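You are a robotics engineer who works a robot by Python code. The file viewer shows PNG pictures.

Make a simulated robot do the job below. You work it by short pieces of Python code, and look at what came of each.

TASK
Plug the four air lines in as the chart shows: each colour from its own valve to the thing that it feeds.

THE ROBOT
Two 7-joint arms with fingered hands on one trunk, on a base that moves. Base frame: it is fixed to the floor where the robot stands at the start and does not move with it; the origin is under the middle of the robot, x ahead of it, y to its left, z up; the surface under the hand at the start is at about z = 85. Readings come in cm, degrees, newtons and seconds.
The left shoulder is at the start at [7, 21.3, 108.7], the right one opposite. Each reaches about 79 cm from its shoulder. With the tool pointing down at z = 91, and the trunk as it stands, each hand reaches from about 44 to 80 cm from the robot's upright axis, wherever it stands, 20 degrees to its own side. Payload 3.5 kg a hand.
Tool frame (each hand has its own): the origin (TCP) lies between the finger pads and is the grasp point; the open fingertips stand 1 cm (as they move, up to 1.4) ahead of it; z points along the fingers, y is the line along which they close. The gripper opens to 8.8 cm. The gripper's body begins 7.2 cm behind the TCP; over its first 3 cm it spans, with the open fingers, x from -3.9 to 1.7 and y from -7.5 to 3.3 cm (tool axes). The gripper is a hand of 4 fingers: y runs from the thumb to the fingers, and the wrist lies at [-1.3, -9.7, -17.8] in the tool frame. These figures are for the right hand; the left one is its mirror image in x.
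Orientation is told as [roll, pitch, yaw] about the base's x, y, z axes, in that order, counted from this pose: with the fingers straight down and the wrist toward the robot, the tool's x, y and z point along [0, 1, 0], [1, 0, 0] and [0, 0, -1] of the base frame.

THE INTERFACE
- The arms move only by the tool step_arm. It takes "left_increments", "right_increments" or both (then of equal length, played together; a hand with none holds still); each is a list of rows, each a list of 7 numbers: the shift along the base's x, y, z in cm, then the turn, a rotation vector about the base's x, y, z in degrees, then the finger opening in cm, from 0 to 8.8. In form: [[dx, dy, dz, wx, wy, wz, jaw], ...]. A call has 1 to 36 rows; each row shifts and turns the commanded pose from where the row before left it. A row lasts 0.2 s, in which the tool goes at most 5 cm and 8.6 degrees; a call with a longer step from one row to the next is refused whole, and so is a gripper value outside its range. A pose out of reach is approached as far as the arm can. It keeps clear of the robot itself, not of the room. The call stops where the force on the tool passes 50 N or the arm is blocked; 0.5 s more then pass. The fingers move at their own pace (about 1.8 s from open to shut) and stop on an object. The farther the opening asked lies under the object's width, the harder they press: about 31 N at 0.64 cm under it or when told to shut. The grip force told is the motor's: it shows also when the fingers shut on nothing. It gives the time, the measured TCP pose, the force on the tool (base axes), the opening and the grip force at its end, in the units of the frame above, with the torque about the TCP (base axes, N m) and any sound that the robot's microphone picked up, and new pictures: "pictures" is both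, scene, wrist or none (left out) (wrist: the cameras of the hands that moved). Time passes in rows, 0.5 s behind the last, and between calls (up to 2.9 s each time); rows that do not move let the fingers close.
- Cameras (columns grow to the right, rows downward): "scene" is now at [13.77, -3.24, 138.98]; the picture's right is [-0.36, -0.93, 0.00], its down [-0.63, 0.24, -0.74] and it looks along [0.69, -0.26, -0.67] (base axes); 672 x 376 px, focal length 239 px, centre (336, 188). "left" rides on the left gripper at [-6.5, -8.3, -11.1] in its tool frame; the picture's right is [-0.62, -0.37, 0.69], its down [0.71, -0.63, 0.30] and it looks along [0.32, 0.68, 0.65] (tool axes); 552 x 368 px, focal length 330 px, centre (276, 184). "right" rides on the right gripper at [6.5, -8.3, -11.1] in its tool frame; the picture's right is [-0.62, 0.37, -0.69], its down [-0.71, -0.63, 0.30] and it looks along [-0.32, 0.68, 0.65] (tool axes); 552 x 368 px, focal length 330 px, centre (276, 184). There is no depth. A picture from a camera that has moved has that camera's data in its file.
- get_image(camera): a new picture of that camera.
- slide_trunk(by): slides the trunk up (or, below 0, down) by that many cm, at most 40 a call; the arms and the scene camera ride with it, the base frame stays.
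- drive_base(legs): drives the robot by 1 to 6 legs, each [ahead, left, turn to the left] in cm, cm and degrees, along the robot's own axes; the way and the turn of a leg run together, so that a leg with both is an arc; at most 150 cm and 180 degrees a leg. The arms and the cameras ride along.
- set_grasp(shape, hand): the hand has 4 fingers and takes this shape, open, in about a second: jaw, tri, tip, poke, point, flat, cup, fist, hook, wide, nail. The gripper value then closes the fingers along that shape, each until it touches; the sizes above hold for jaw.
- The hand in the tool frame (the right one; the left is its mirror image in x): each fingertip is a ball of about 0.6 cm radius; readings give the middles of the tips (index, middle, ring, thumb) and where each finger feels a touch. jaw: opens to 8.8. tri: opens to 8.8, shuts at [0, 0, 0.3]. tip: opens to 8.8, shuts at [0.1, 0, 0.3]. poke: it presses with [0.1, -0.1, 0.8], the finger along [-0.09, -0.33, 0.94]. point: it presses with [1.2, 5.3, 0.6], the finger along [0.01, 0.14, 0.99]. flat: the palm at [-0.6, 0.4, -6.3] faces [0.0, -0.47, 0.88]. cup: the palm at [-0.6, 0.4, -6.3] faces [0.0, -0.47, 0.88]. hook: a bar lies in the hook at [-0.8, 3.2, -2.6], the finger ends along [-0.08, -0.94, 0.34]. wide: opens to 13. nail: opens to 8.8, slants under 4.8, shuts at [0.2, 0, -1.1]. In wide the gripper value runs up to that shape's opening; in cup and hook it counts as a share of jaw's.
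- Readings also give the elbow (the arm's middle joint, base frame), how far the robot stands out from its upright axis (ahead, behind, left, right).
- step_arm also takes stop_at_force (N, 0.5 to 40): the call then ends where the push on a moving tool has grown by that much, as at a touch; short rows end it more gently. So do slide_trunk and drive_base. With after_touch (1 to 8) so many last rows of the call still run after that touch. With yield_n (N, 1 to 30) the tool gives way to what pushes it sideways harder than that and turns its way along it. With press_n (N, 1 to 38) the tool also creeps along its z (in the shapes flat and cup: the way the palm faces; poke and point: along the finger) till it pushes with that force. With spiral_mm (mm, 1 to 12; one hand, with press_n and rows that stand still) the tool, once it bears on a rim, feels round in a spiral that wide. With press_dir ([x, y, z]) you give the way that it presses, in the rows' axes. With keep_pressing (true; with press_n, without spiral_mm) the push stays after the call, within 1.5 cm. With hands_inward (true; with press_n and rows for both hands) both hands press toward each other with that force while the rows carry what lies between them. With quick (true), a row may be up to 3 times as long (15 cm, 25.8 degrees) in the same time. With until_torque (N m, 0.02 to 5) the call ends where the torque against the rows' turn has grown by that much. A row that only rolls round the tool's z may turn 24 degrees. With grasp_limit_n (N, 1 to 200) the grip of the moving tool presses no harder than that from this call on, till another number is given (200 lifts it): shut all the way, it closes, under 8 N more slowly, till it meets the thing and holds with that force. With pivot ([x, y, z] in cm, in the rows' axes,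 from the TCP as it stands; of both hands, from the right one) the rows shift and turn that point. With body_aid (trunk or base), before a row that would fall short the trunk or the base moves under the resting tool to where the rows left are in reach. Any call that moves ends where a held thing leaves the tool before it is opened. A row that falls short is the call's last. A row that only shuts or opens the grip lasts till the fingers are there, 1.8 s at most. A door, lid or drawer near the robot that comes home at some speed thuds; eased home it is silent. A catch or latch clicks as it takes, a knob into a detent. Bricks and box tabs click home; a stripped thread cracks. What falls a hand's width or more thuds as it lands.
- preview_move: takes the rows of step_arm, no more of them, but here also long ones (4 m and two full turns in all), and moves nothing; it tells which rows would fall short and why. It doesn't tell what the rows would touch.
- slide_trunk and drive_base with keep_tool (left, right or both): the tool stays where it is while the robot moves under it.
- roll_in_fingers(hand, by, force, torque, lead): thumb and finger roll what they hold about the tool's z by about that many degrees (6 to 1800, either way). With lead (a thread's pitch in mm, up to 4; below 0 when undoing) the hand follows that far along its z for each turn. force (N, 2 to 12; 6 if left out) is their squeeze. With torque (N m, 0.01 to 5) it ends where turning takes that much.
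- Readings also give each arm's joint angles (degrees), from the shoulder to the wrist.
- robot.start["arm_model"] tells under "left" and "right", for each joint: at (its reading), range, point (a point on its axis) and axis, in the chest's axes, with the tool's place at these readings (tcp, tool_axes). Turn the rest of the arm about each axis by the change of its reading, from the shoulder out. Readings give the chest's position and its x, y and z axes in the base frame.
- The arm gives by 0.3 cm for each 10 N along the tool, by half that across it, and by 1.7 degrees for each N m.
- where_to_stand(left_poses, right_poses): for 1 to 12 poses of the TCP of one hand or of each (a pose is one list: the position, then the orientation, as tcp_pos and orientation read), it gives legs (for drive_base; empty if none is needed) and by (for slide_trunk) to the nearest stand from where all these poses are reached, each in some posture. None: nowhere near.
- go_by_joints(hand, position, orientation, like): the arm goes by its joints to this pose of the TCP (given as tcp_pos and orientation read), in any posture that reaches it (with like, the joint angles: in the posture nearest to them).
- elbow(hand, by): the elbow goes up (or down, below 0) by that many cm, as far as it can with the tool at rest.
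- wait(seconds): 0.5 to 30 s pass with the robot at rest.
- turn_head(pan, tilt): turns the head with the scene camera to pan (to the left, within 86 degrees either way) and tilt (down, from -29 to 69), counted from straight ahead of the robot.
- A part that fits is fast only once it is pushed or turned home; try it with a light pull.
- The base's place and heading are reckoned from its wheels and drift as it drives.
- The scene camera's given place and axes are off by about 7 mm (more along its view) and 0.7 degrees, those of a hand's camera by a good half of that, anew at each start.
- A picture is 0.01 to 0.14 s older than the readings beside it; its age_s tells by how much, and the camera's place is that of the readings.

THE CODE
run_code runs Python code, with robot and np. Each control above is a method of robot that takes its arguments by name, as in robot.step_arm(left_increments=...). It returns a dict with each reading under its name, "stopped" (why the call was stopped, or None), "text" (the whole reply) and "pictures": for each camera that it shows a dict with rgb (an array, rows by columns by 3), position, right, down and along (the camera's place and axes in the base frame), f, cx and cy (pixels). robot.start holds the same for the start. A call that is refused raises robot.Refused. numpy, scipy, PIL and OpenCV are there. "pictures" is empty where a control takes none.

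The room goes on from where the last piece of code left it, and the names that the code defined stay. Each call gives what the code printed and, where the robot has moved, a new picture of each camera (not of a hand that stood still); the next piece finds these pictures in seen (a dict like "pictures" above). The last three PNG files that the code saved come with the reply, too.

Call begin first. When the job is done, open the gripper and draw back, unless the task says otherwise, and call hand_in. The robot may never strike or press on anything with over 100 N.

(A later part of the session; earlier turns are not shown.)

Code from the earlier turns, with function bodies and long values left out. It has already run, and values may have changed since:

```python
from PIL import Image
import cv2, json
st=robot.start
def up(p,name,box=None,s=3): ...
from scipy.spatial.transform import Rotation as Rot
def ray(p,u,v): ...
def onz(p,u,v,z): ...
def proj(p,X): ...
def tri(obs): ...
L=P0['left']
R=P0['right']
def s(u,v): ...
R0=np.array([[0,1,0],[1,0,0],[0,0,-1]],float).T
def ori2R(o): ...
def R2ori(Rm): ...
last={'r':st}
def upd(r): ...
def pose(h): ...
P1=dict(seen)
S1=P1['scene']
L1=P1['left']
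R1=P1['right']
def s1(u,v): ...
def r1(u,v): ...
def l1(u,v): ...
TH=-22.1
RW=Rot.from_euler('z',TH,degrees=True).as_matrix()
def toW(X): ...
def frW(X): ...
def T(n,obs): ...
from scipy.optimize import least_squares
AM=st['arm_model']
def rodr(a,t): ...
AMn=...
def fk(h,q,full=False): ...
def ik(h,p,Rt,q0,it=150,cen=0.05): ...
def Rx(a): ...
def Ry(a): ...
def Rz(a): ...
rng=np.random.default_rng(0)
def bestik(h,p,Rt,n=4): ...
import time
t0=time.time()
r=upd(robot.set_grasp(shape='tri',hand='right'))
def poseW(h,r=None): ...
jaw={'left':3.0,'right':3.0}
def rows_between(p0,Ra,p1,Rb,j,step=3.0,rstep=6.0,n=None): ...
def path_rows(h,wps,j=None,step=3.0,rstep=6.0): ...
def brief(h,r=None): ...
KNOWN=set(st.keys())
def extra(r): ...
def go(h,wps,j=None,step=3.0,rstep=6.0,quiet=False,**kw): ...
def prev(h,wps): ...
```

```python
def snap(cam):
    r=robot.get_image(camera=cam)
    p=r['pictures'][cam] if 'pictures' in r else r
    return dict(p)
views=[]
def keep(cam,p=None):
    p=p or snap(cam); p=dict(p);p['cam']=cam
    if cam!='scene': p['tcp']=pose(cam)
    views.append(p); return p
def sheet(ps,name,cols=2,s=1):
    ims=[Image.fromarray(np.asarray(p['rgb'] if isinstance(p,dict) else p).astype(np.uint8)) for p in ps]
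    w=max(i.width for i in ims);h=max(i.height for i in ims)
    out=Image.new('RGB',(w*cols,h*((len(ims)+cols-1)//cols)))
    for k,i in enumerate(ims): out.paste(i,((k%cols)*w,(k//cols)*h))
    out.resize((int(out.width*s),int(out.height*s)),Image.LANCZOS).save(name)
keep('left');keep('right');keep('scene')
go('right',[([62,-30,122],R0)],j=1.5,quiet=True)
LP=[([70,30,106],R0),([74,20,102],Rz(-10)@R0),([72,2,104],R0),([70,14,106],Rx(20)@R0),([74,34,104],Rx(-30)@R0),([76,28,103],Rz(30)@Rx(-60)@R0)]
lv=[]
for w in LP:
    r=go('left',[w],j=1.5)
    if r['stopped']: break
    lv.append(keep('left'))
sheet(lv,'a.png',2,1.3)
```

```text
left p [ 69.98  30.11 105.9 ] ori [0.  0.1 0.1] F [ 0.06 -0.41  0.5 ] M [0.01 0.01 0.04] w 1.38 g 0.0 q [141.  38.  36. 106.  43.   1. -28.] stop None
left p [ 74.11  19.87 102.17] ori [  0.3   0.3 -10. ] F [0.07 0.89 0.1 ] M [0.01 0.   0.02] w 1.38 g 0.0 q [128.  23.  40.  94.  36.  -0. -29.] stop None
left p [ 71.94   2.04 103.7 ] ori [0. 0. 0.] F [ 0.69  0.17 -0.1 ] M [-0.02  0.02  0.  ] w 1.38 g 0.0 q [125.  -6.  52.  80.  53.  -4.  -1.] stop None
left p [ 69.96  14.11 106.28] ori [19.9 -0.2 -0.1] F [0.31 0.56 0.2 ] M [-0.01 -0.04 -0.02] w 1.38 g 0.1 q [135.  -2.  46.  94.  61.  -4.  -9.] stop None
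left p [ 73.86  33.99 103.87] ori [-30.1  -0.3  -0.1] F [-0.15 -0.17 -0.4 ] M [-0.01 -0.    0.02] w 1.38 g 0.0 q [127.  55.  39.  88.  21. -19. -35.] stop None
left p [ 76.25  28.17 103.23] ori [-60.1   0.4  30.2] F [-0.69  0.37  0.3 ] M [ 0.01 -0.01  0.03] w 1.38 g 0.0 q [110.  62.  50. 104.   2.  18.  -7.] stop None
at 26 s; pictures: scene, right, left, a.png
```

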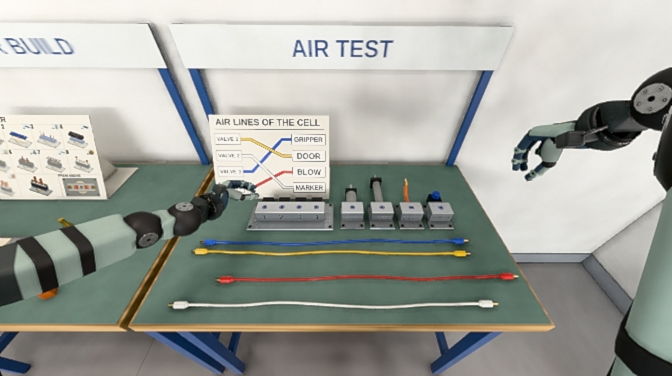

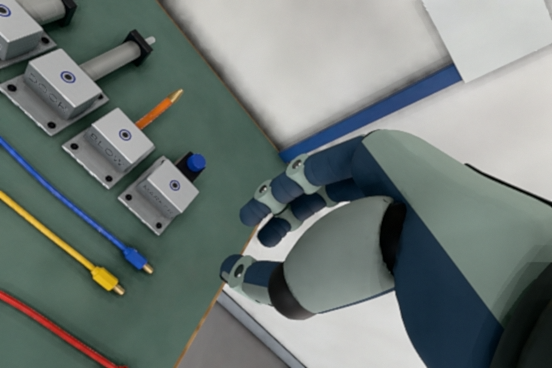

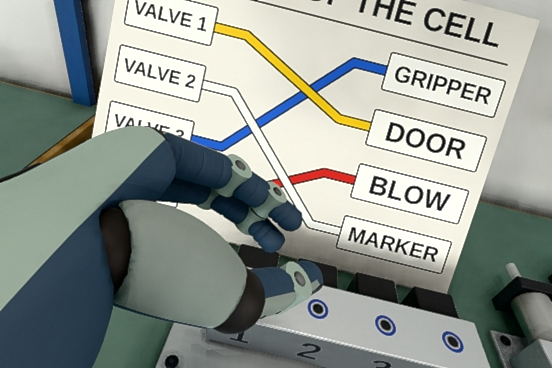

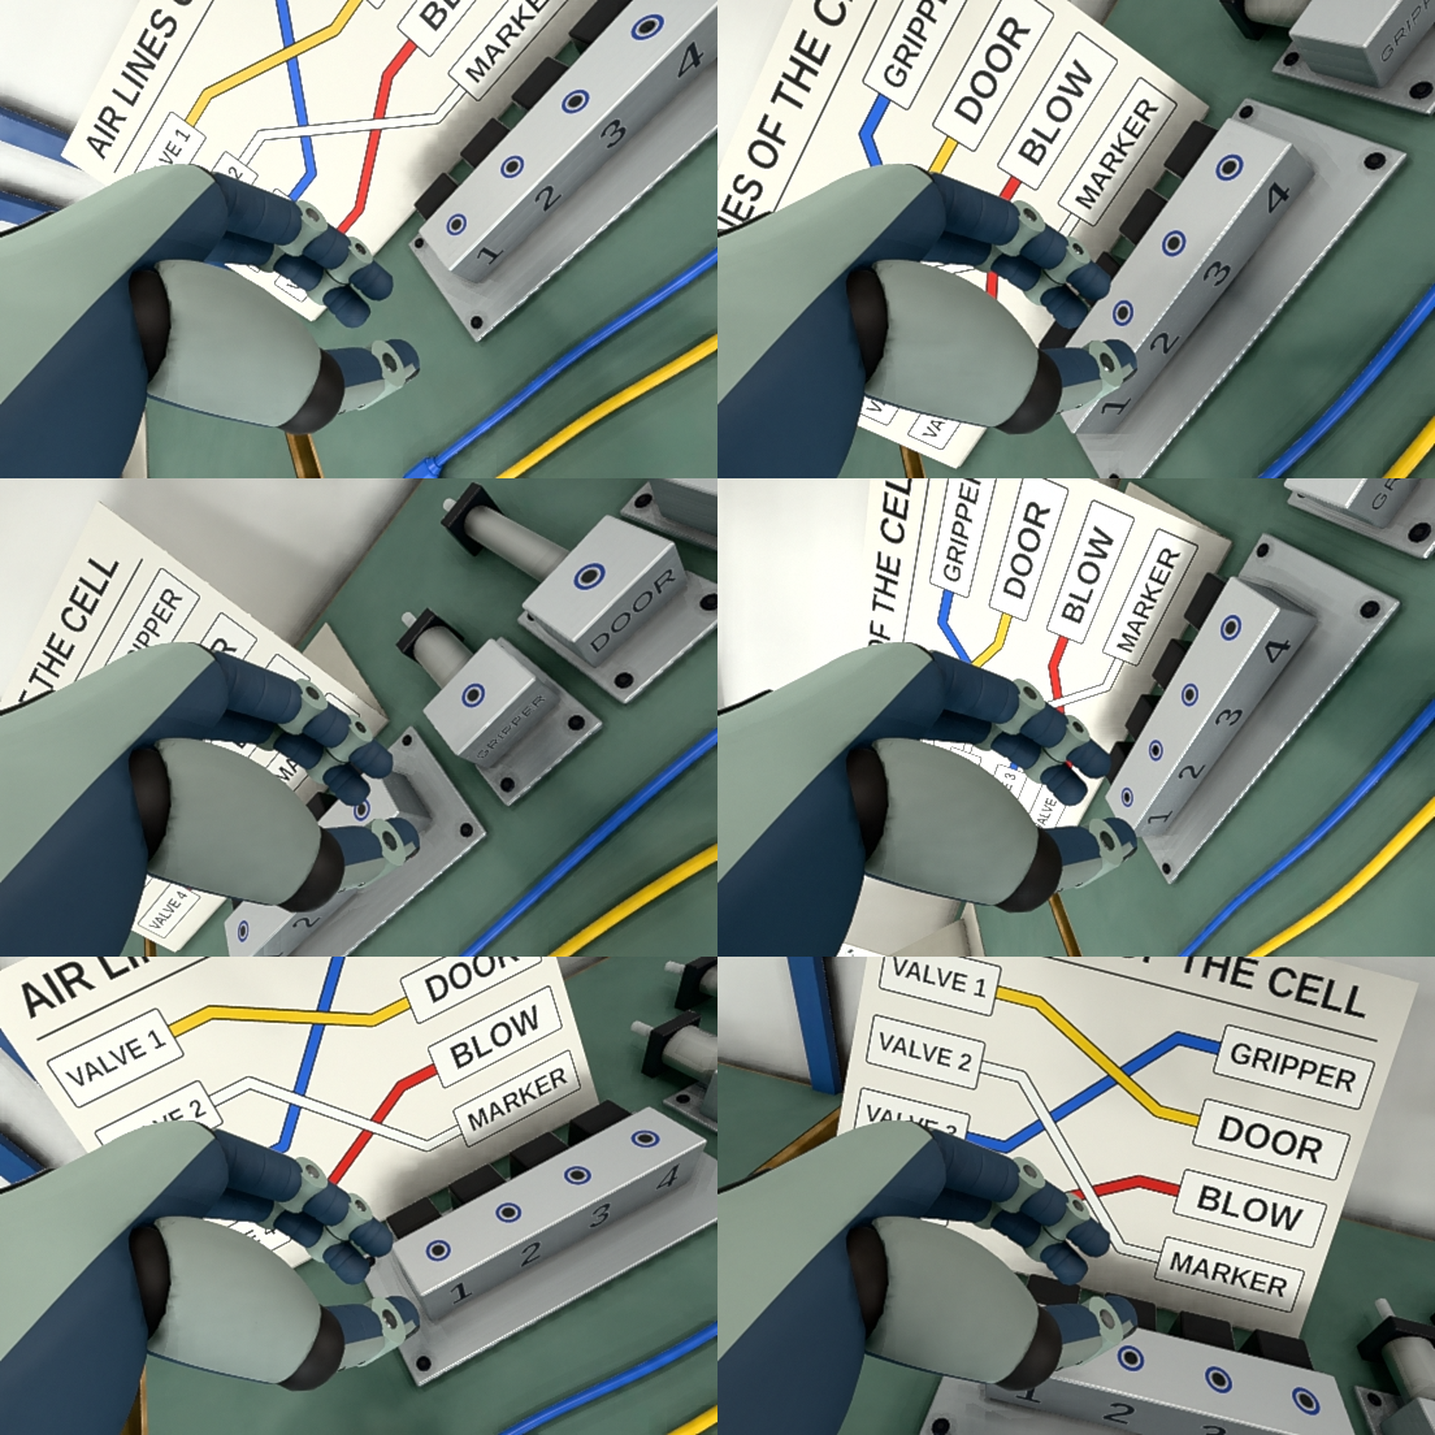

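```python
lp=[]
for w in [([70,45,103],Rx(-30)@R0),([68,50,97],R0)]:
    r=go('left',[w]); lp.append(keep('left'))
RP=[([68,-30,106],R0),([74,-14,102],Rz(10)@R0),([72,14,103],R0),([74,2,103],Rz(20)@Rx(20)@R0),([70,-8,106],Rx(-20)@R0),([74,-26,104],Rx(30)@R0),([76,-22,103],Rz(-30)@Rx(60)@R0)]
rv=[]
for w in RP:
    r=go('right',[w],j=1.5)
    if r['stopped']: break
    rv.append(keep('right'))
sheet(rv,'a.png',3,1)
sheet(lp,'b.png',2,1.4)
```

```text
left p [ 70.06  45.12 102.81] ori [-29.9   0.2  -0.5] F [-0.71  0.14 -0.9 ] M [0.01 0.   0.02] w 1.38 g 0.1 q [131.  66.  34.  80.  26. -31. -50.] stop None
left p [67.79 49.67 97.21] ori [-0.1 -0.3 -0.1] F [-0.41 -0.6   0.  ] M [ 0.01  0.06 -0.03] w 1.38 g 0.2 q [137.  65.  25.  92.  34.  -2. -64.] stop None
right p [ 67.93 -30.42 105.84] ori [ 0.  -0.2  0.1] F [-0.02 -0.22  0.6 ] M [0.01 0.01 0.02] w 1.59 g 0.0 q [136.  -7. -50. 103. -50.  -0.  -3.] stop None
right p [ 74.02 -13.9  101.98] ori [ 0.2 -0.1  9.8] F [-1.02  0.12 -0.6 ] M [-0.01 -0.01  0.  ] w 1.59 g 0.1 q [137. -11. -18.  97. -25.  -2.   2.] stop None
right p [ 71.96  14.05 102.66] ori [-0.5  0.2  0.2] F [ 0.09  0.58 -1.3 ] M [0.01 0.02 0.01] w 1.59 g 0.0 q [118. -15.  59.  66.  61.  -3.  -6.] stop None
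right p [ 74.23   1.73 103.09] ori [20.4  0.  20. ] F [-0.34  0.83 -0.8 ] M [ 0.01 -0.03 -0.01] w 1.59 g 0.1 q [115.  25.  59.  85.  31.  -9. -33.] stop None
right p [ 69.95  -7.83 105.96] ori [-20.2  -0.5   0.1] F [-0.15 -0.17  0.8 ] M [0. 0. 0.] w 1.59 g 0.1 q [131.   9.  51.  98.  68.   4. -14.] stop None
right p [ 73.97 -25.99 104.13] ori [30.2  0.4  0. ] F [ 0.58 -0.09 -0.5 ] M [-0.    0.01 -0.03] w 1.59 g 0.0 q [122.  59.  48.  84.  29. -22. -42.] stop None
right p [ 75.92 -22.08 102.81] ori [ 60.1   0.  -30.3] F [ 0.04 -0.63 -0.6 ] M [0.01 0.05 0.01] w 1.6 g 0.0 q [106.  68.  54. 102.   3.  11. -12.] stop None
at 48 s; pictures: scene, right, left, a.png, b.png
```

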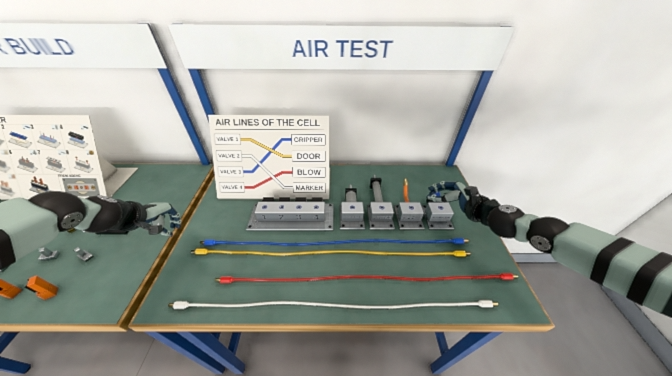

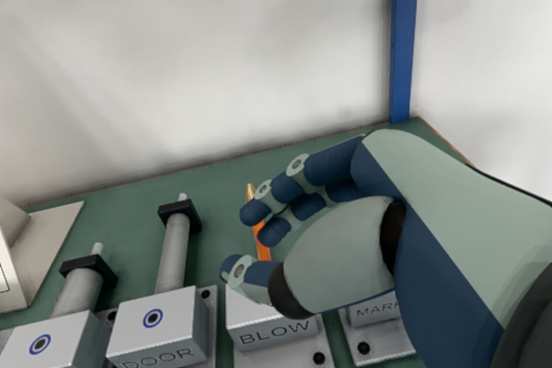

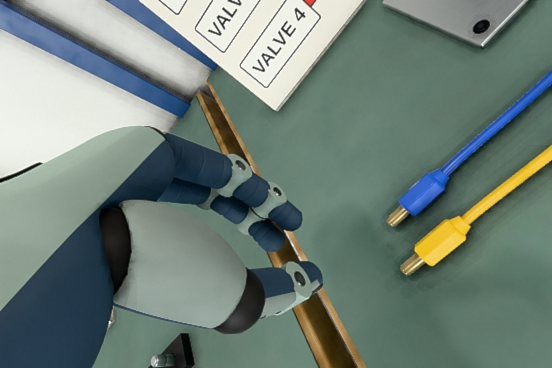

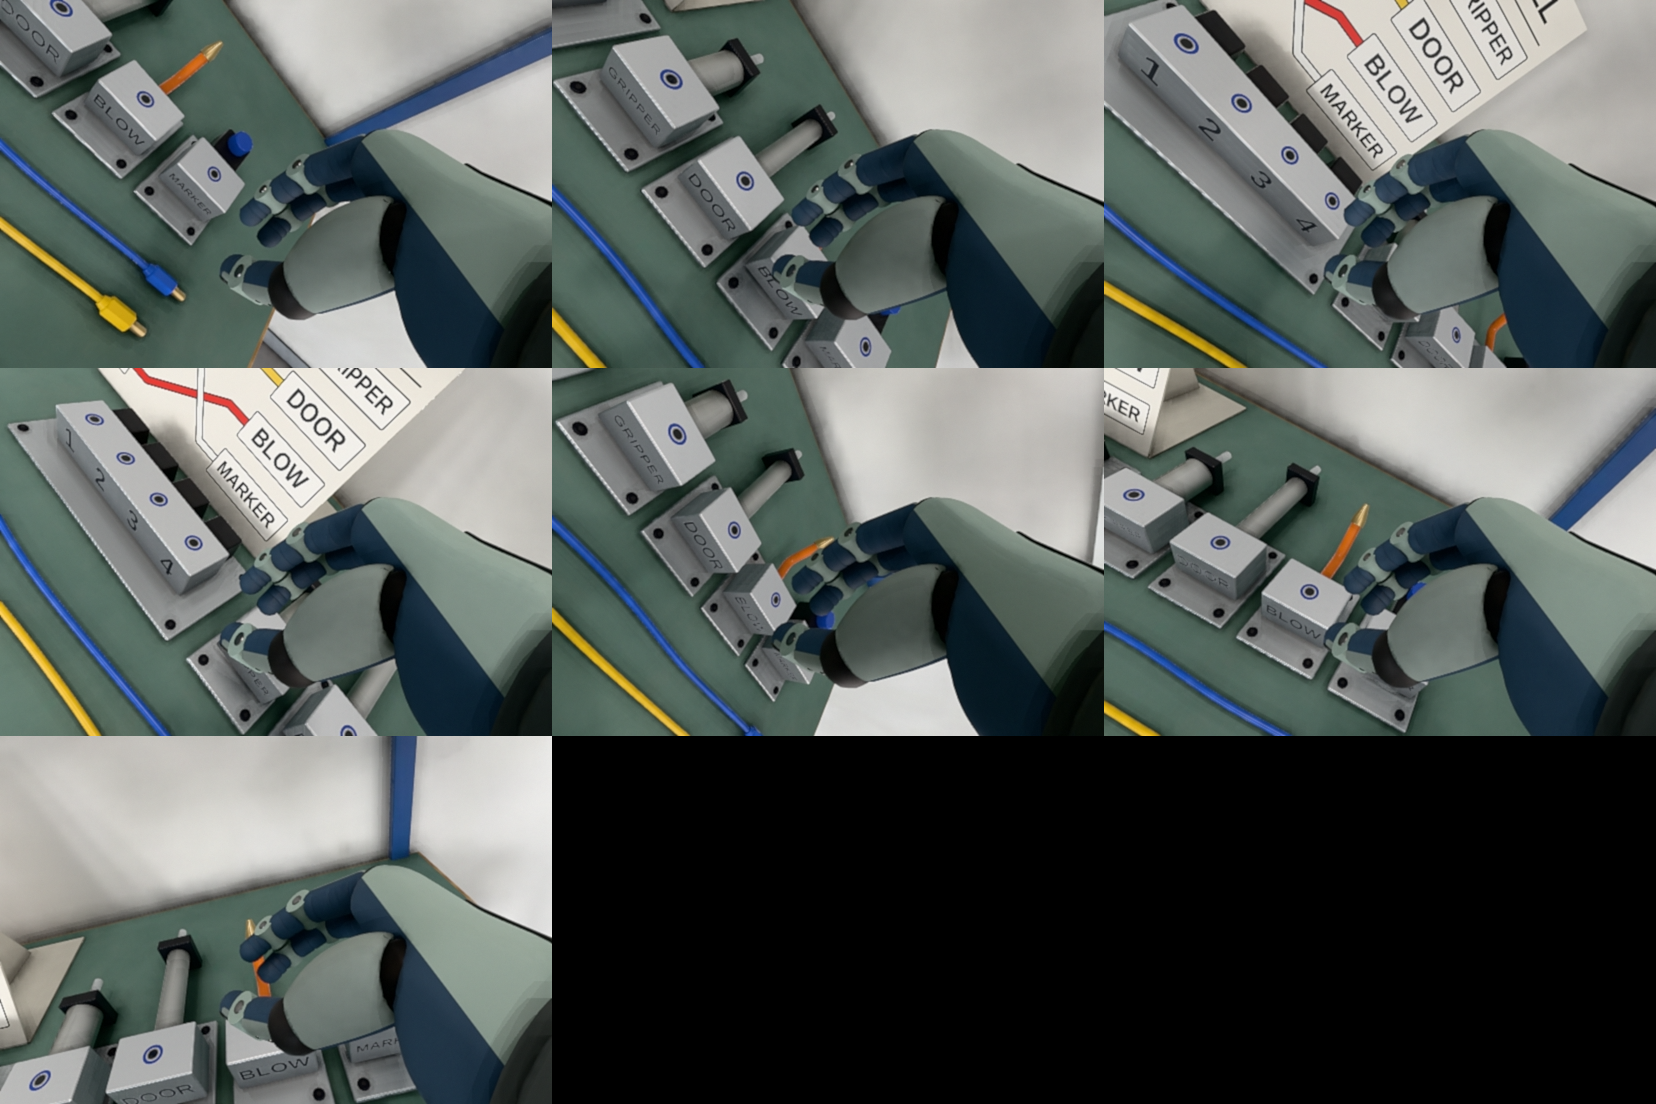

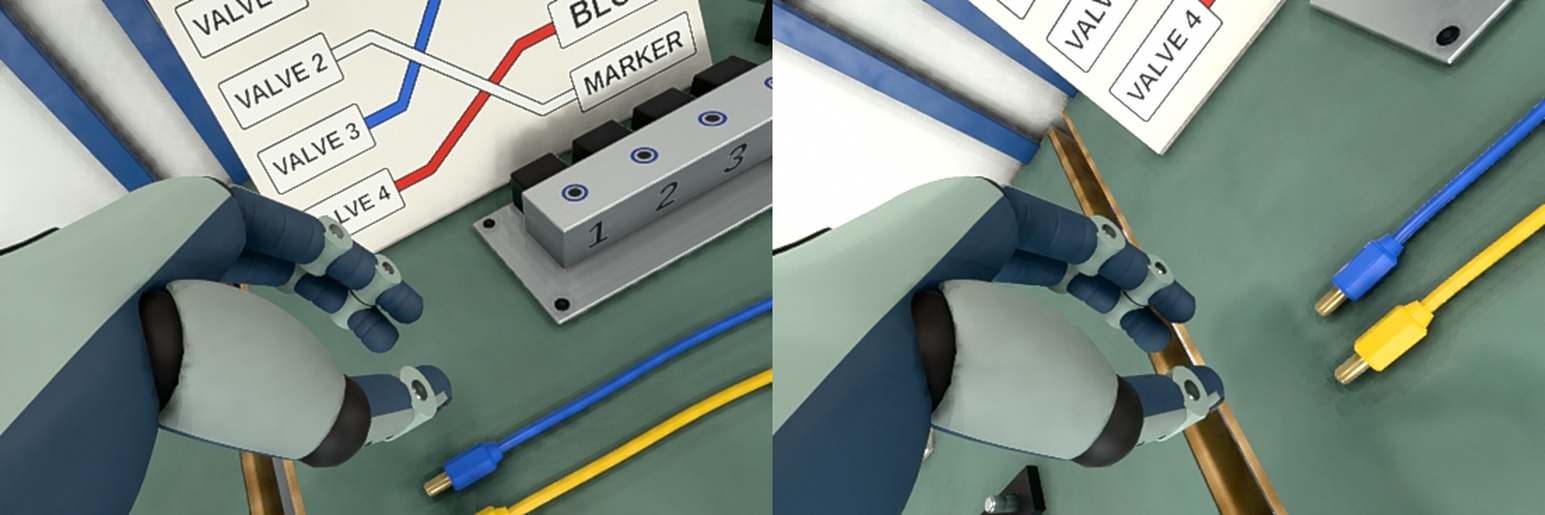

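```python
PORT=dict(v1=[82,28.5,90.5],v2=[82,22.8,90.5],v3=[82,17.1,90.5],v4=[82,11.4,90.5],G=[82,-0.8,90.5],D=[82,-10.7,90.5],B=[82,-20.5,90.5],M=[82,-30.2,90.5])
def rings(p):
    im=np.asarray(p['rgb']).astype(np.float32)
    k=4
    big=cv2.resize(im,None,fx=k,fy=k,interpolation=cv2.INTER_CUBIC)
    bl=big[...,2]-(big[...,0]+big[...,1])/2
    m=(bl>28).astype(np.uint8)
    cs,hi=cv2.findContours(m,cv2.RETR_CCOMP,cv2.CHAIN_APPROX_NONE)
    out=[]
    for c,h in zip(cs,hi[0]):
        if h[3]==-1 and h[2]!=-1 and len(c)>40:
            A=cv2.contourArea(c)
            if not(16*50<A<16*3000): continue
            (x,y),(a,b),an=cv2.fitEllipse(c)
            if abs(A/(np.pi*a*b/4)-1)>0.03: continue
            if c[:,0,0].min()<2 or c[:,0,1].min()<2 or c[:,0,0].max()>big.shape[1]-3 or c[:,0,1].max()>big.shape[0]-3: continue
            out.append(((x+0.5)/k,(y+0.5)/k,a/k,b/k))
    return out
obs=[]
for i,p in enumerate(views):
    if p['cam']=='scene': continue
    rs=rings(p);o=[]
    for (u,v,a,b) in rs:
        X=toW(onz(p,u,v,90.5))
        n=min(PORT,key=lambda n:np.linalg.norm(X-PORT[n]))
        if np.linalg.norm(X-PORT[n])<2.5: obs.append((i,n,u,v));o.append((n,np.round(X[:2],1).tolist()))
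    print(i,p['cam'],o)
names=list(PORT)
def corr(p,c):
    q=dict(p);M=np.array([p['right'],p['down'],p['along']]).T
    q['position']=np.array(p['position'])+M@c[:3]
    M2=M@Rot.from_rotvec(c[3:6],degrees=True).as_matrix()
    q['right'],q['down'],q['along']=M2.T
    return q
vi=sorted(set(o[0] for o in obs))
def res(x):
    X=x[:24].reshape(8,3);cl=x[24:30];cr=x[30:36];pv=x[36:].reshape(-1,6);out=[]
    cams={i:corr(corr(views[i],cl if views[i]['cam']=='left' else cr),pv[k]) for k,i in enumerate(vi)}
    for i,n,u,v in obs: out+=list((proj(cams[i],frW(X[names.index(n)]))-[u,v])/0.3)
    out+=list(x[24:36]/np.tile([.4,.4,.4,.4,.4,.4],2))
    out+=list((pv/[.1,.1,.1,.15,.15,.15]).ravel())
    return np.array(out)
x0=np.r_[np.array([PORT[n] for n in names]).ravel(),np.zeros(12+6*len(vi))]
sol=least_squares(res,x0)
x=sol.x;cov=np.linalg.inv(sol.jac.T@sol.jac);sd=np.sqrt(np.diag(cov))
print('cost',2*sol.cost,len(obs)*2-24)
for k,n in enumerate(names): print(n,x[3*k:3*k+3],sd[3*k:3*k+3])
print('L',x[24:30],sd[24:30]);print('R',x[30:36],sd[30:36]);print(x[36:].reshape(-1,6))
up(lp[1],'a.png',(370,140,490,300),7)
up(rv[0],'b.png',(80,245,200,345),8)
```

```text
0 left [('G', [82.2, -0.8])]
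1 right []
3 left [('v1', [82.2, 28.8]), ('v2', [82.1, 23.0]), ('v3', [82.1, 17.2]), ('v4', [82.1, 11.3])]
4 left [('v2', [82.0, 23.1]), ('v3', [81.9, 17.3]), ('v4', [81.9, 11.5])]
5 left [('v4', [82.0, 11.7]), ('G', [81.9, -0.6]), ('D', [81.8, -10.7])]
6 left [('v1', [82.1, 28.9]), ('v2', [82.0, 23.1]), ('v3', [82.0, 17.3]), ('v4', [81.9, 11.5])]
7 left [('v1', [82.1, 29.3]), ('v2', [82.1, 23.5]), ('v3', [82.1, 17.7]), ('v4', [82.1, 11.9])]
8 left [('v4', [81.8, 11.9]), ('v3', [81.8, 17.7]), ('v2', [81.9, 23.4])]
9 left [('v1', [82.1, 29.2]), ('v2', [82.1, 23.3]), ('v3', [82.1, 17.5])]
10 left []
11 right [('M', [81.6, -30.1]), ('B', [81.7, -20.4])]
12 right [('D', [81.6, -10.4]), ('G', [81.7, -0.7])]
13 right [('v4', [81.7, 12.3]), ('v3', [81.7, 17.9]), ('v2', [81.8, 23.5]), ('v1', [81.8, 29.1])]
14 right [('v4', [81.8, 11.7]), ('v3', [81.8, 17.4]), ('v2', [81.9, 23.0]), ('v1', [82.0, 28.7])]
15 right [('D', [81.7, -10.0]), ('G', [81.8, -0.4])]
16 right [('B', [81.9, -20.3]), ('D', [82.0, -10.5]), ('G', [82.1, -0.7])]
17 right [('G', [82.5, -0.6]), ('D', [82.4, -10.4])]
code10:46: RuntimeWarning: invalid value encountered in sqrt
  x=sol.x;cov=np.linalg.inv(sol.jac.T@sol.jac);sd=np.sqrt(np.diag(cov))
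cost 12.587076406836413 64
v1 [82.32 29.05 90.06] [0.18 0.11 0.12]
v2 [82.3  23.24 90.07] [0.18 0.11 0.11]
v3 [82.27 17.44 90.08] [0.18 0.11 0.11]
v4 [82.24 11.64 90.09] [0.18 0.11 0.11]
G [82.24 -0.64 90.01] [0.22 0.12 0.17]
D [ 82.16 -10.66  90.05] [0.22 0.11 0.15]
B [ 81.98 -20.68  90.26] [0.62 0.2  0.89]
M [ 27.13 -14.37 157.  ] [nan nan nan]
L [ 0.06 -0.09  0.54 -0.26  0.2   0.06] [0.15 0.14 0.17 0.2  0.2  0.16]
R [ 0.36  0.11 -0.31 -0.07  0.08 -0.36] [0.16 0.17 0.18 0.23 0.26 0.17]
[[ 0.01  0.04 -0.   -0.06  0.03  0.05]
 [-0.03  0.07  0.03 -0.09 -0.05  0.02]
 [-0.06  0.01 -0.02 -0.02 -0.06 -0.01]
 [ 0.02 -0.07  0.03  0.08  0.01 -0.03]
 [ 0.01 -0.05  0.02  0.06  0.03 -0.05]
 [ 0.06 -0.02 -0.01  0.02  0.07  0.  ]
 [-0.    0.01 -0.   -0.02 -0.    0.  ]
 [-0.01  0.01  0.   -0.01 -0.01  0.03]
 [ 0.    0.02  0.01 -0.03  0.01 -0.01]
 [-0.02 -0.06 -0.01  0.07 -0.03  0.  ]
 [ 0.05 -0.01  0.02  0.    0.06  0.03]
 [ 0.   -0.04 -0.01  0.05 -0.01  0.01]
 [-0.02  0.05 -0.02 -0.06 -0.02 -0.04]
 [ 0.    0.01  0.   -0.01 -0.   -0.02]
 [ 0.01  0.03 -0.01 -0.04  0.   -0.03]]
at 48 s; pictures: a.png, b.png
```

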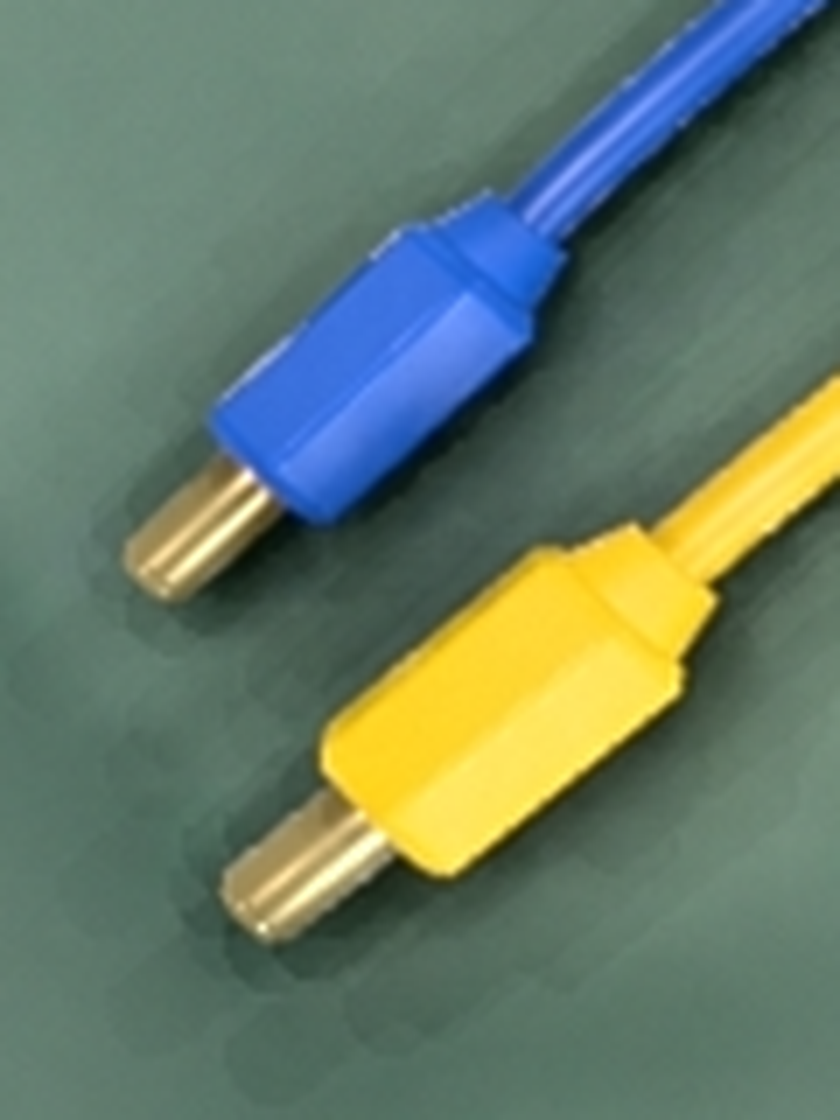

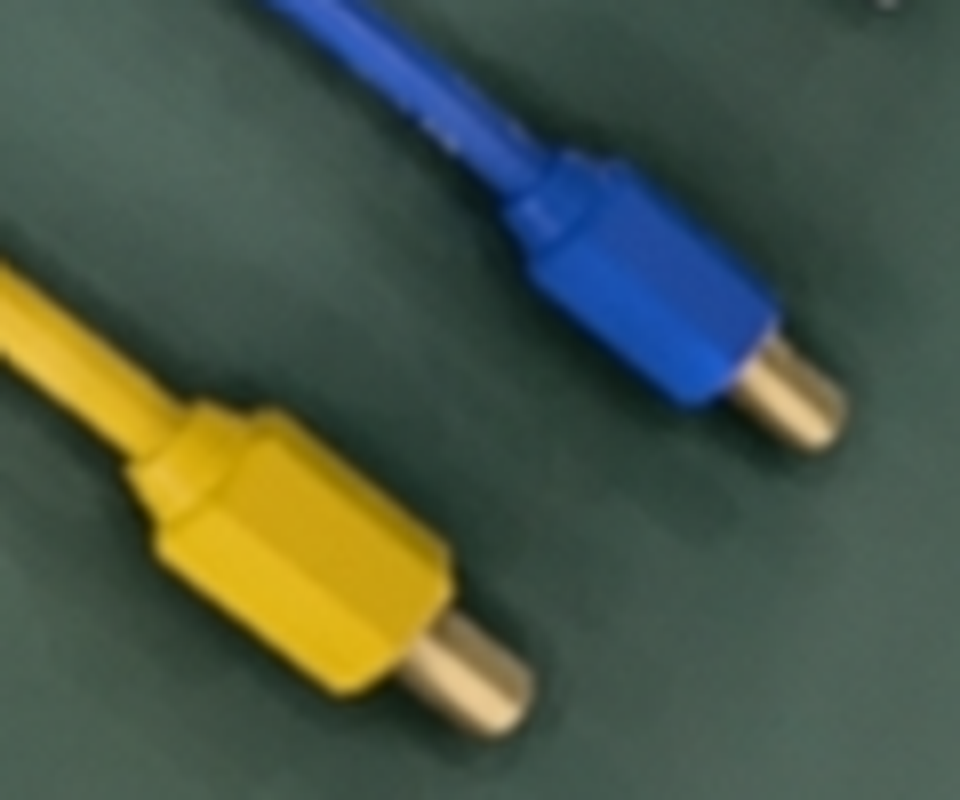

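```python
obs.append((12,'M',866-552,347))
def res2(x):
    X=x[:24].reshape(8,3)
    return np.r_[res(x),(X[:,2]-X[:,2].mean())/0.02]
sol=least_squares(res2,x0);x=sol.x
print(2*sol.cost)
for k,n in enumerate(names): PORT[n]=x[3*k:3*k+3].copy();print(n,PORT[n])
CAL={'left':x[24:30].copy(),'right':x[30:36].copy()};print(CAL)
def C(p): return corr(p,CAL[p['cam']])
def triW(o):
    X,e=tri([(C(p),u,v) for p,u,v in o]);return toW(X),np.array(e).tolist()
def onzW(p,u,v,z): return toW(onz(C(p),u,v,z))
def projW(p,X): return proj(C(p),frW(X))
print('tip',triW([(lp[1],370+150/7,140+578/7),(lp[0],429/1.4,491/1.4)]))
print('boot',triW([(lp[1],370+535/7,140+222/7),(lp[0],498/1.4,451/1.4)]))
for nm,pts in dict(blue=[(150,578),(258,475),(470,270),(535,222)],yel=[(247,917),(372,815),(615,605),(678,560)],wid=[(320,745),(455,878),(325,790),(395,852)]).items():
    print(nm,[onzW(lp[1],370+u/7,140+v/7,86.1) for u,v in pts])
up(lp[0],'a.png',(290,290,410,368),8)
```

```text
13.166022061462753
v1 [82.32 29.07 90.07]
v2 [82.3  23.26 90.07]
v3 [82.27 17.46 90.07]
v4 [82.24 11.66 90.07]
G [82.19 -0.63 90.07]
D [ 82.14 -10.63  90.07]
B [ 82.09 -20.61  90.07]
M [ 82.06 -30.61  90.07]
{'left': array([ 0.06, -0.09,  0.54, -0.27,  0.19,  0.07]), 'right': array([ 0.39,  0.1 , -0.31, -0.08, -0.01, -0.35])}
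tip (array([70.96, 47.8 , 86.04]), [[0.7, -1.8], [-0.9, 1.4]])
boot (array([71.24, 42.95, 85.41]), [[0.2, -0.4], [-0.2, 0.2]])
blue [array([70.86, 47.91, 86.1 ]), array([70.89, 46.43, 86.1 ]), array([70.97, 43.69, 86.1 ]), array([70.88, 42.99, 86.1 ])]
yel [array([67.73, 49.27, 86.1 ]), array([67.71, 47.77, 86.1 ]), array([67.75, 44.97, 86.1 ]), array([67.69, 44.34, 86.1 ])]
wid [array([68.49, 47.71, 86.1 ]), array([66.84, 47.58, 86.1 ]), array([68.15, 47.95, 86.1 ]), array([67.33, 47.83, 86.1 ])]
at 48 s; pictures: a.png
```

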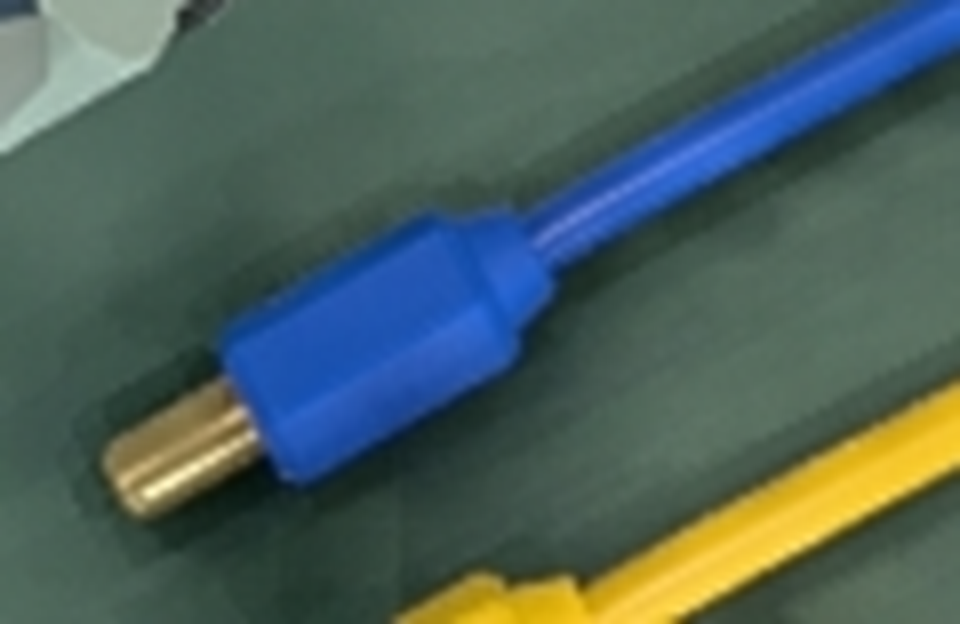

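```python
A=20
go('right',[([68,-18,108],Rx(30)@R0)],quiet=True)
go('left',[([64,42,102],R0),([59,39,95],R0)],j=3.6)
a=keep('left')
go('left',[([59.5,35,92],Rx(A)@R0)])
b=keep('left')
sheet([a,b],'a.png',2,1.5)
```

```text
left p [59.08 38.99 94.83] ori [ 0.3 -0.1  0.3] F [0.01 0.76 0.  ] M [ 0.01  0.   -0.04] w 3.4 g 0.1 q [146.  71.  21. 125.  43.  21. -49.] stop None
left p [59.75 35.24 91.91] ori [19.8  0.2  0. ] F [-0.15 -0.17  0.  ] M [-0.01 -0.02 -0.02] w 3.41 g 0.0 q [127.  38.  29. 127.  54.  37. -19.] stop None
at 55 s; pictures: scene, right, left, a.png
```

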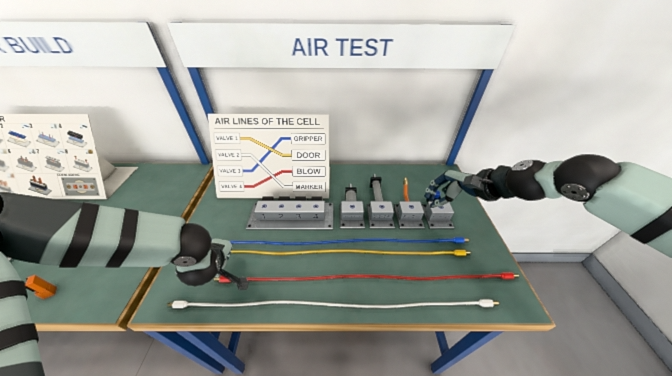

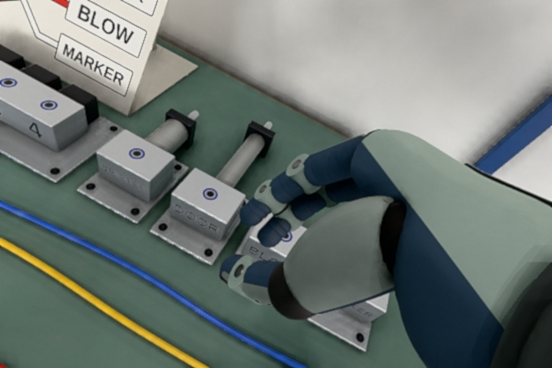

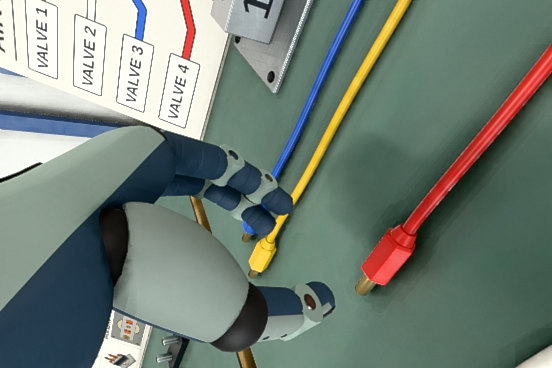

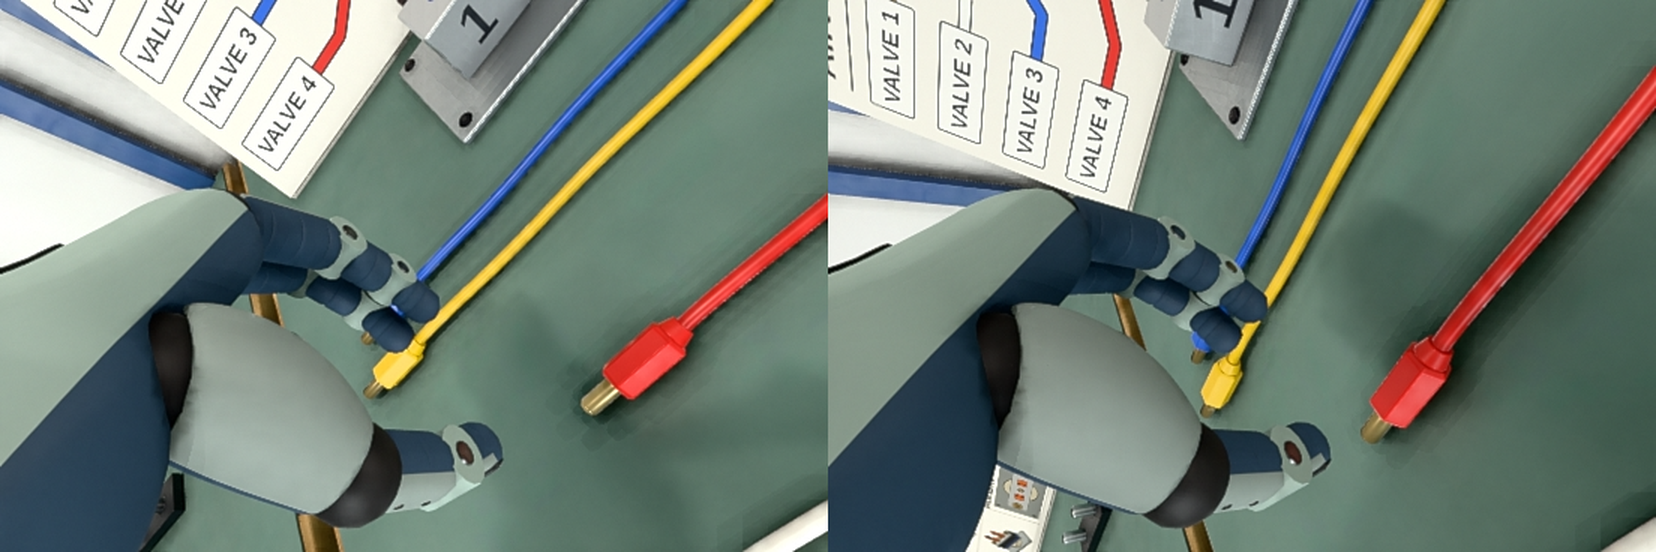

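```python
from PIL import ImageDraw
# plug frame: origin at shoulder (body front), axis t toward tip
DIM=dict(pin=1.5,pr=0.4,body=2.8,R=0.92,boot=0.7,b0=0.72,b1=0.52)
def frame(t,upv=(0,0,1)):
    t=np.array(t,float);t/=np.linalg.norm(t);e1=np.cross(upv,t)
    if np.linalg.norm(e1)<0.3: e1=np.cross([0,1,0],t)
    e1/=np.linalg.norm(e1);return t,e1,np.cross(t,e1)
def circ(c,e1,e2,r,n,ph=0):
    a=np.radians(ph)+np.arange(n)*2*np.pi/n
    return c+r*(np.outer(np.cos(a),e1)+np.outer(np.sin(a),e2))
def parts(sh,t,ph=0,D=None):
    D=D or DIM
    t,e1,e2=frame(t);sh=np.array(sh,float)
    pin=[circ(sh,e1,e2,D['pr'],20),circ(sh+t*(D['pin']-0.08),e1,e2,D['pr'],20),circ(sh+t*D['pin'],e1,e2,D['pr']-0.08,20)]
    body=[circ(sh,e1,e2,D['R']*0.9,6,ph),circ(sh-t*0.1,e1,e2,D['R'],6,ph),circ(sh-t*(D['body']-0.1),e1,e2,D['R'],6,ph),circ(sh-t*D['body'],e1,e2,D['R']*0.9,6,ph)]
    boot=[circ(sh-t*D['body'],e1,e2,D['b0'],20),circ(sh-t*(D['body']+D['boot']),e1,e2,D['b1'],20)]
    return pin,body,boot
def projN(pc,Xs):
    d=np.asarray(Xs)@RW.T-pc['position'];a=d@pc['along']
    return np.c_[pc['cx']+pc['f']*(d@pc['right'])/a,pc['cy']+pc['f']*(d@pc['down'])/a]
def crop(p,cen,half=60,k=6):
    u0,v0=int(cen[0]-half),int(cen[1]-half)
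    im=Image.fromarray(np.asarray(p['rgb']).astype(np.uint8)).crop((u0,v0,u0+2*half,v0+2*half)).resize((2*half*k,2*half*k),Image.LANCZOS)
    return im,np.array([u0,v0])
def overlay(p,sh,t,ph=0,half=60,k=6,pts=(),draw=True):
    pc=C(p);cen=projN(pc,[np.array(sh)-0.8*np.array(t)/np.linalg.norm(t)])[0]
    im,o=crop(p,cen,half,k);d=ImageDraw.Draw(im)
    if draw:
      for part in parts(sh,t,ph):
        uv=(projN(pc,np.vstack(part))-o)*k
        hull=cv2.convexHull(uv.astype(np.float32))[:,0]
        d.line([tuple(a) for a in np.vstack([hull,hull[:1]])],fill=(0,255,255),width=1)
    for X in pts:
        u,v=(projN(pc,[X])[0]-o)*k;d.line([(u-6,v),(u+6,v)],fill=(255,0,255));d.line([(u,v-6),(u,v+6)],fill=(255,0,255))
    d.text((3,3),f"o={o.tolist()} k={k}",fill=(255,255,255))
    return np.array(im)
Xt,e=triW([(a,592/1.5,407/1.5),(b,(1371-828)/1.5,434/1.5)]);print(Xt,e)
Xb,e=triW([(a,682/1.5,331/1.5),(b,(1440-828)/1.5,350/1.5)]);print(Xb,e,np.linalg.norm(Xt-Xb))
t=(Xt-Xb)/np.linalg.norm(Xt-Xb);sh=Xt-1.5*t
sheet([overlay(p,sh,t) for p in (a,b)],'a.png')
```

```text
[58.88 38.45 85.78] [[-0.4, -0.5], [0.5, 0.6]]
[58.9  33.86 85.7 ] [[-0.4, -0.5], [0.5, 0.6]] 4.5846188709303854
at 55 s; pictures: a.png
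```

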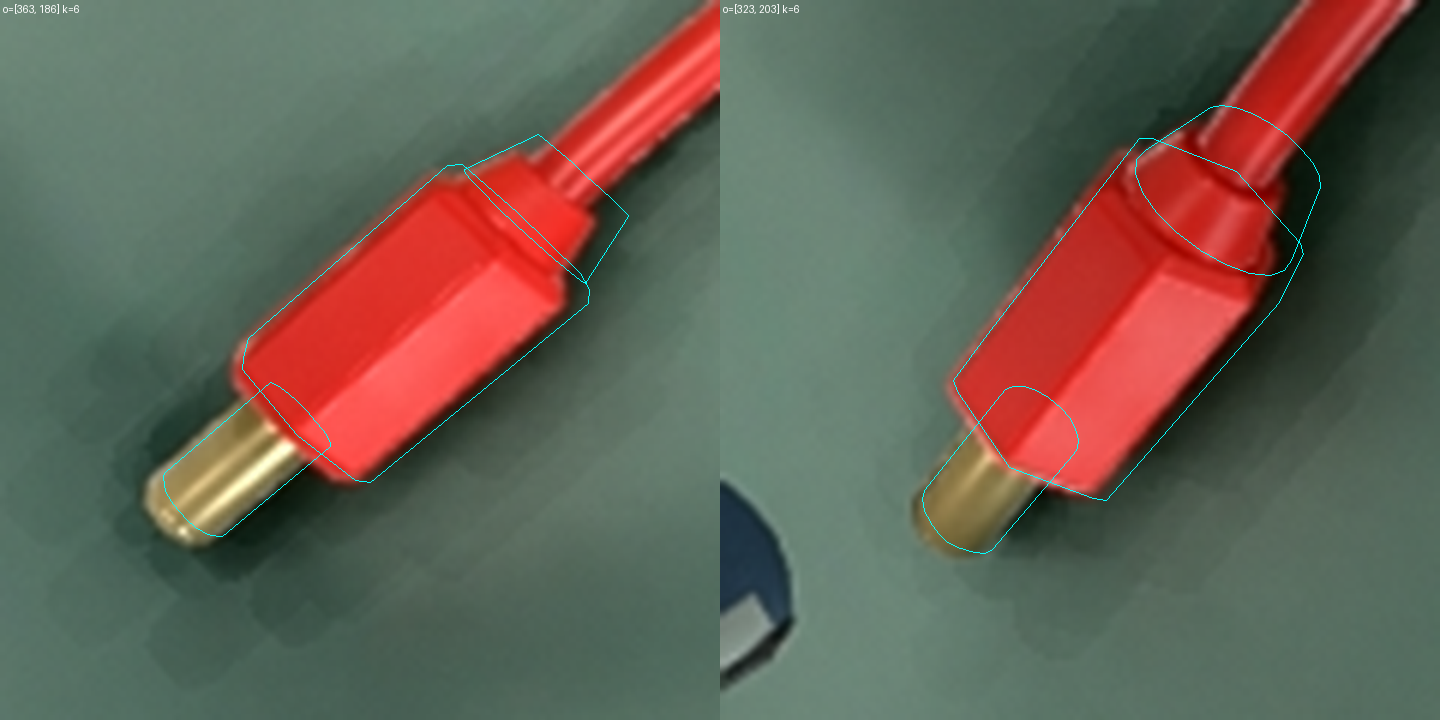

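```python
from scipy.optimize import minimize
def scores(rgb,col):
    f=rgb.astype(np.float32);r_,g_,b_=f[...,0],f[...,1],f[...,2];s_=r_+g_+b_+30
    if col=='red': m=np.clip(((r_-g_)/s_-0.17)/0.08,-1,1)
    elif col=='blue': m=np.clip(((b_-g_)/s_-0.09)/0.04,-1,1)
    elif col=='yellow': m=np.clip(((r_-b_)/s_-0.17)/0.05,-1,1)
    else: m=np.clip((np.minimum(np.minimum(r_,g_),b_)-150)/25,-1,1)
    br=np.clip(((r_-b_)/s_-0.045)/0.025,-1,1)
    if col in('red',): br=np.minimum(br,np.clip((0.17-(r_-g_)/s_)/0.08,-1,1))
    return m,br
class Fit:
    def __init__(s,p,sh,t,col,half=60,k=4,ignore=None):
        s.pc=C(p);s.k=k
        cen=projN(s.pc,[np.array(sh)-0.8*np.array(t)])[0]
        im,s.o=crop(p,cen,half,k);s.im=np.array(im)
        s.m,s.br=scores(s.im,col)
        s.any=np.maximum(s.m,s.br)
    def masks(s,sh,t,ph,D):
        out=[]
        for part in parts(sh,t,ph,D):
            uv=(projN(s.pc,np.vstack(part))-s.o)*s.k-0.5
            hull=cv2.convexHull(uv.astype(np.float32))[:,0]
            m=np.zeros(s.m.shape,np.uint8);cv2.fillConvexPoly(m,np.round(hull*16).astype(np.int32),255,cv2.LINE_AA,4)
            out.append(m.astype(np.float32)/255)
        return out
    def score(s,sh,t,ph,D=None):
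        pin,body,boot=s.masks(sh,t,ph,D);bb=np.maximum(body,boot)
        return float((bb*s.m).sum()+(pin*(1-bb)*s.br).sum())/s.k**2
def nm(f,x0,stp,n=2,it=600):
    x=np.array(x0,float)
    for i in range(n):
        sim=np.vstack([x]+[x+np.eye(len(x))[k]*stp[k]/(1+i) for k in range(len(x))])
        x=minimize(f,x,method='Nelder-Mead',options=dict(initial_simplex=sim,maxfev=it,xatol=1e-3,fatol=1e-2)).x
    return x
Fs=[Fit(p,sh,t,'red') for p in (a,b)]
def f(x):
    D=dict(DIM);D.update(pin=x[4],body=x[5],R=x[6],pr=x[7]);tt=np.array([np.sin(x[3]),np.cos(x[3]),0])
    D['boot']=0.6
    return -sum(F.score(x[:3],tt,0,D) for F in Fs)
t0=time.time()
x=nm(f,[*sh,0,1.5,2.7,0.92,0.4],[.2,.2,.2,.05,.1,.1,.05,.03],3);print(x,np.degrees(x[3]),time.time()-t0)
DIM.update(pin=x[4],body=x[5],R=x[6],pr=x[7],boot=0.6)
sh=x[:3];t=np.array([np.sin(x[3]),np.cos(x[3]),0])
sheet([overlay(p,sh,t) for p in (a,b)],'a.png')
```

```text
[58.95 37.08 85.68 -0.    1.62  2.8   0.91  0.43] -0.18573640238959196 4.460673809051514
at 55 s; pictures: a.png
```

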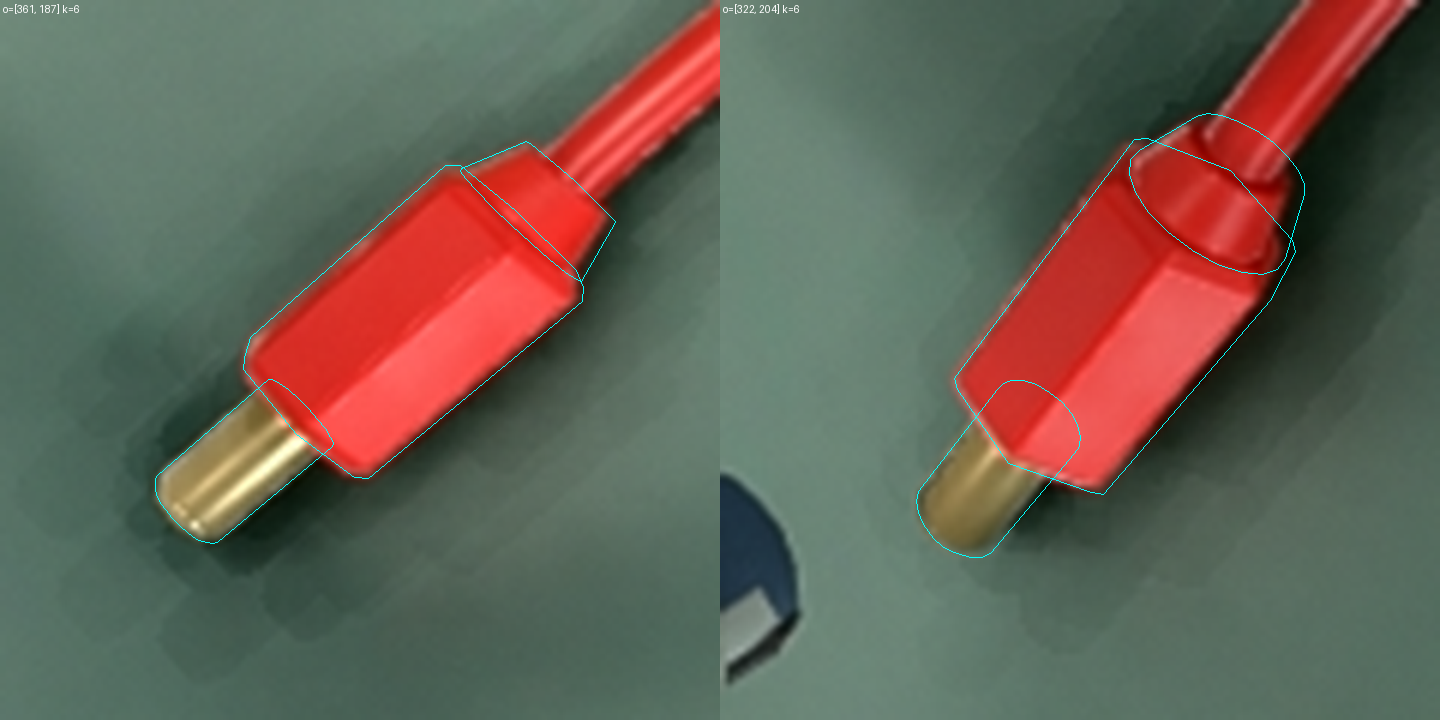

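```python
DIM.update(pin=1.6,body=2.72,R=0.9,pr=0.41,boot=0.5,b0=0.68,b1=0.5)
GP=np.array([0,-0.05,0.33])
Rp=Rx(A)@R0
g=sh-1.55*t
tcp=g-Rp@GP
print(tcp)
go('left',[([tcp[0],tcp[1],88],Rp)],j=3.2)
r=go('left',[([tcp[0],tcp[1],85.6],Rp)],step=0.2,stop_at_force=2.5)
print(r['left_fingertips'])
p,Rm=poseW('left');print([p+Rm@np.array(f_) for f_ in r['left_fingertips']])
```

```text
[59.01 35.42 85.99]
left p [58.99 35.24 88.25] ori [19.8 -0.2  0.2] F [ 0.67  0.49 -0.2 ] M [ 0.02 -0.   -0.01] w 3.1 g 0.0 q [120.  37.  28. 126.  50.  44. -19.] stop None
left p [58.94 35.34 86.19] ori [20.4 -0.2  0. ] F [0.52 0.32 0.7 ] M [-0.02  0.    0.04] w 3.17 g 0.0 q [116.  37.  28. 124.  48.  46. -20.] stop stopped in row 12 (left hand): the force on the tool changed by as much as was asked; the commanded pose now lies on the row's line, as far along as the tool got
   > left_touch: [[-1.17, 2.28, 1.02], -, -, -]
   > stopped in row 12 (left hand): the force on the tool changed by as much as was asked; the commanded pose now lies on the row's line, as far along as the tool got
[[-0.73, 2.12, 0.27], [0.69, 2.23, 0.25], [2.06, -0.58, -4.6], [-0.01, -2.2, 0.31]]
[array([61.07, 34.75, 85.69]), array([61.17, 36.08, 86.2 ]), array([58.35, 35.67, 91.22]), array([56.74, 35.44, 85.89])]
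at 58 s; pictures: scene, left
```

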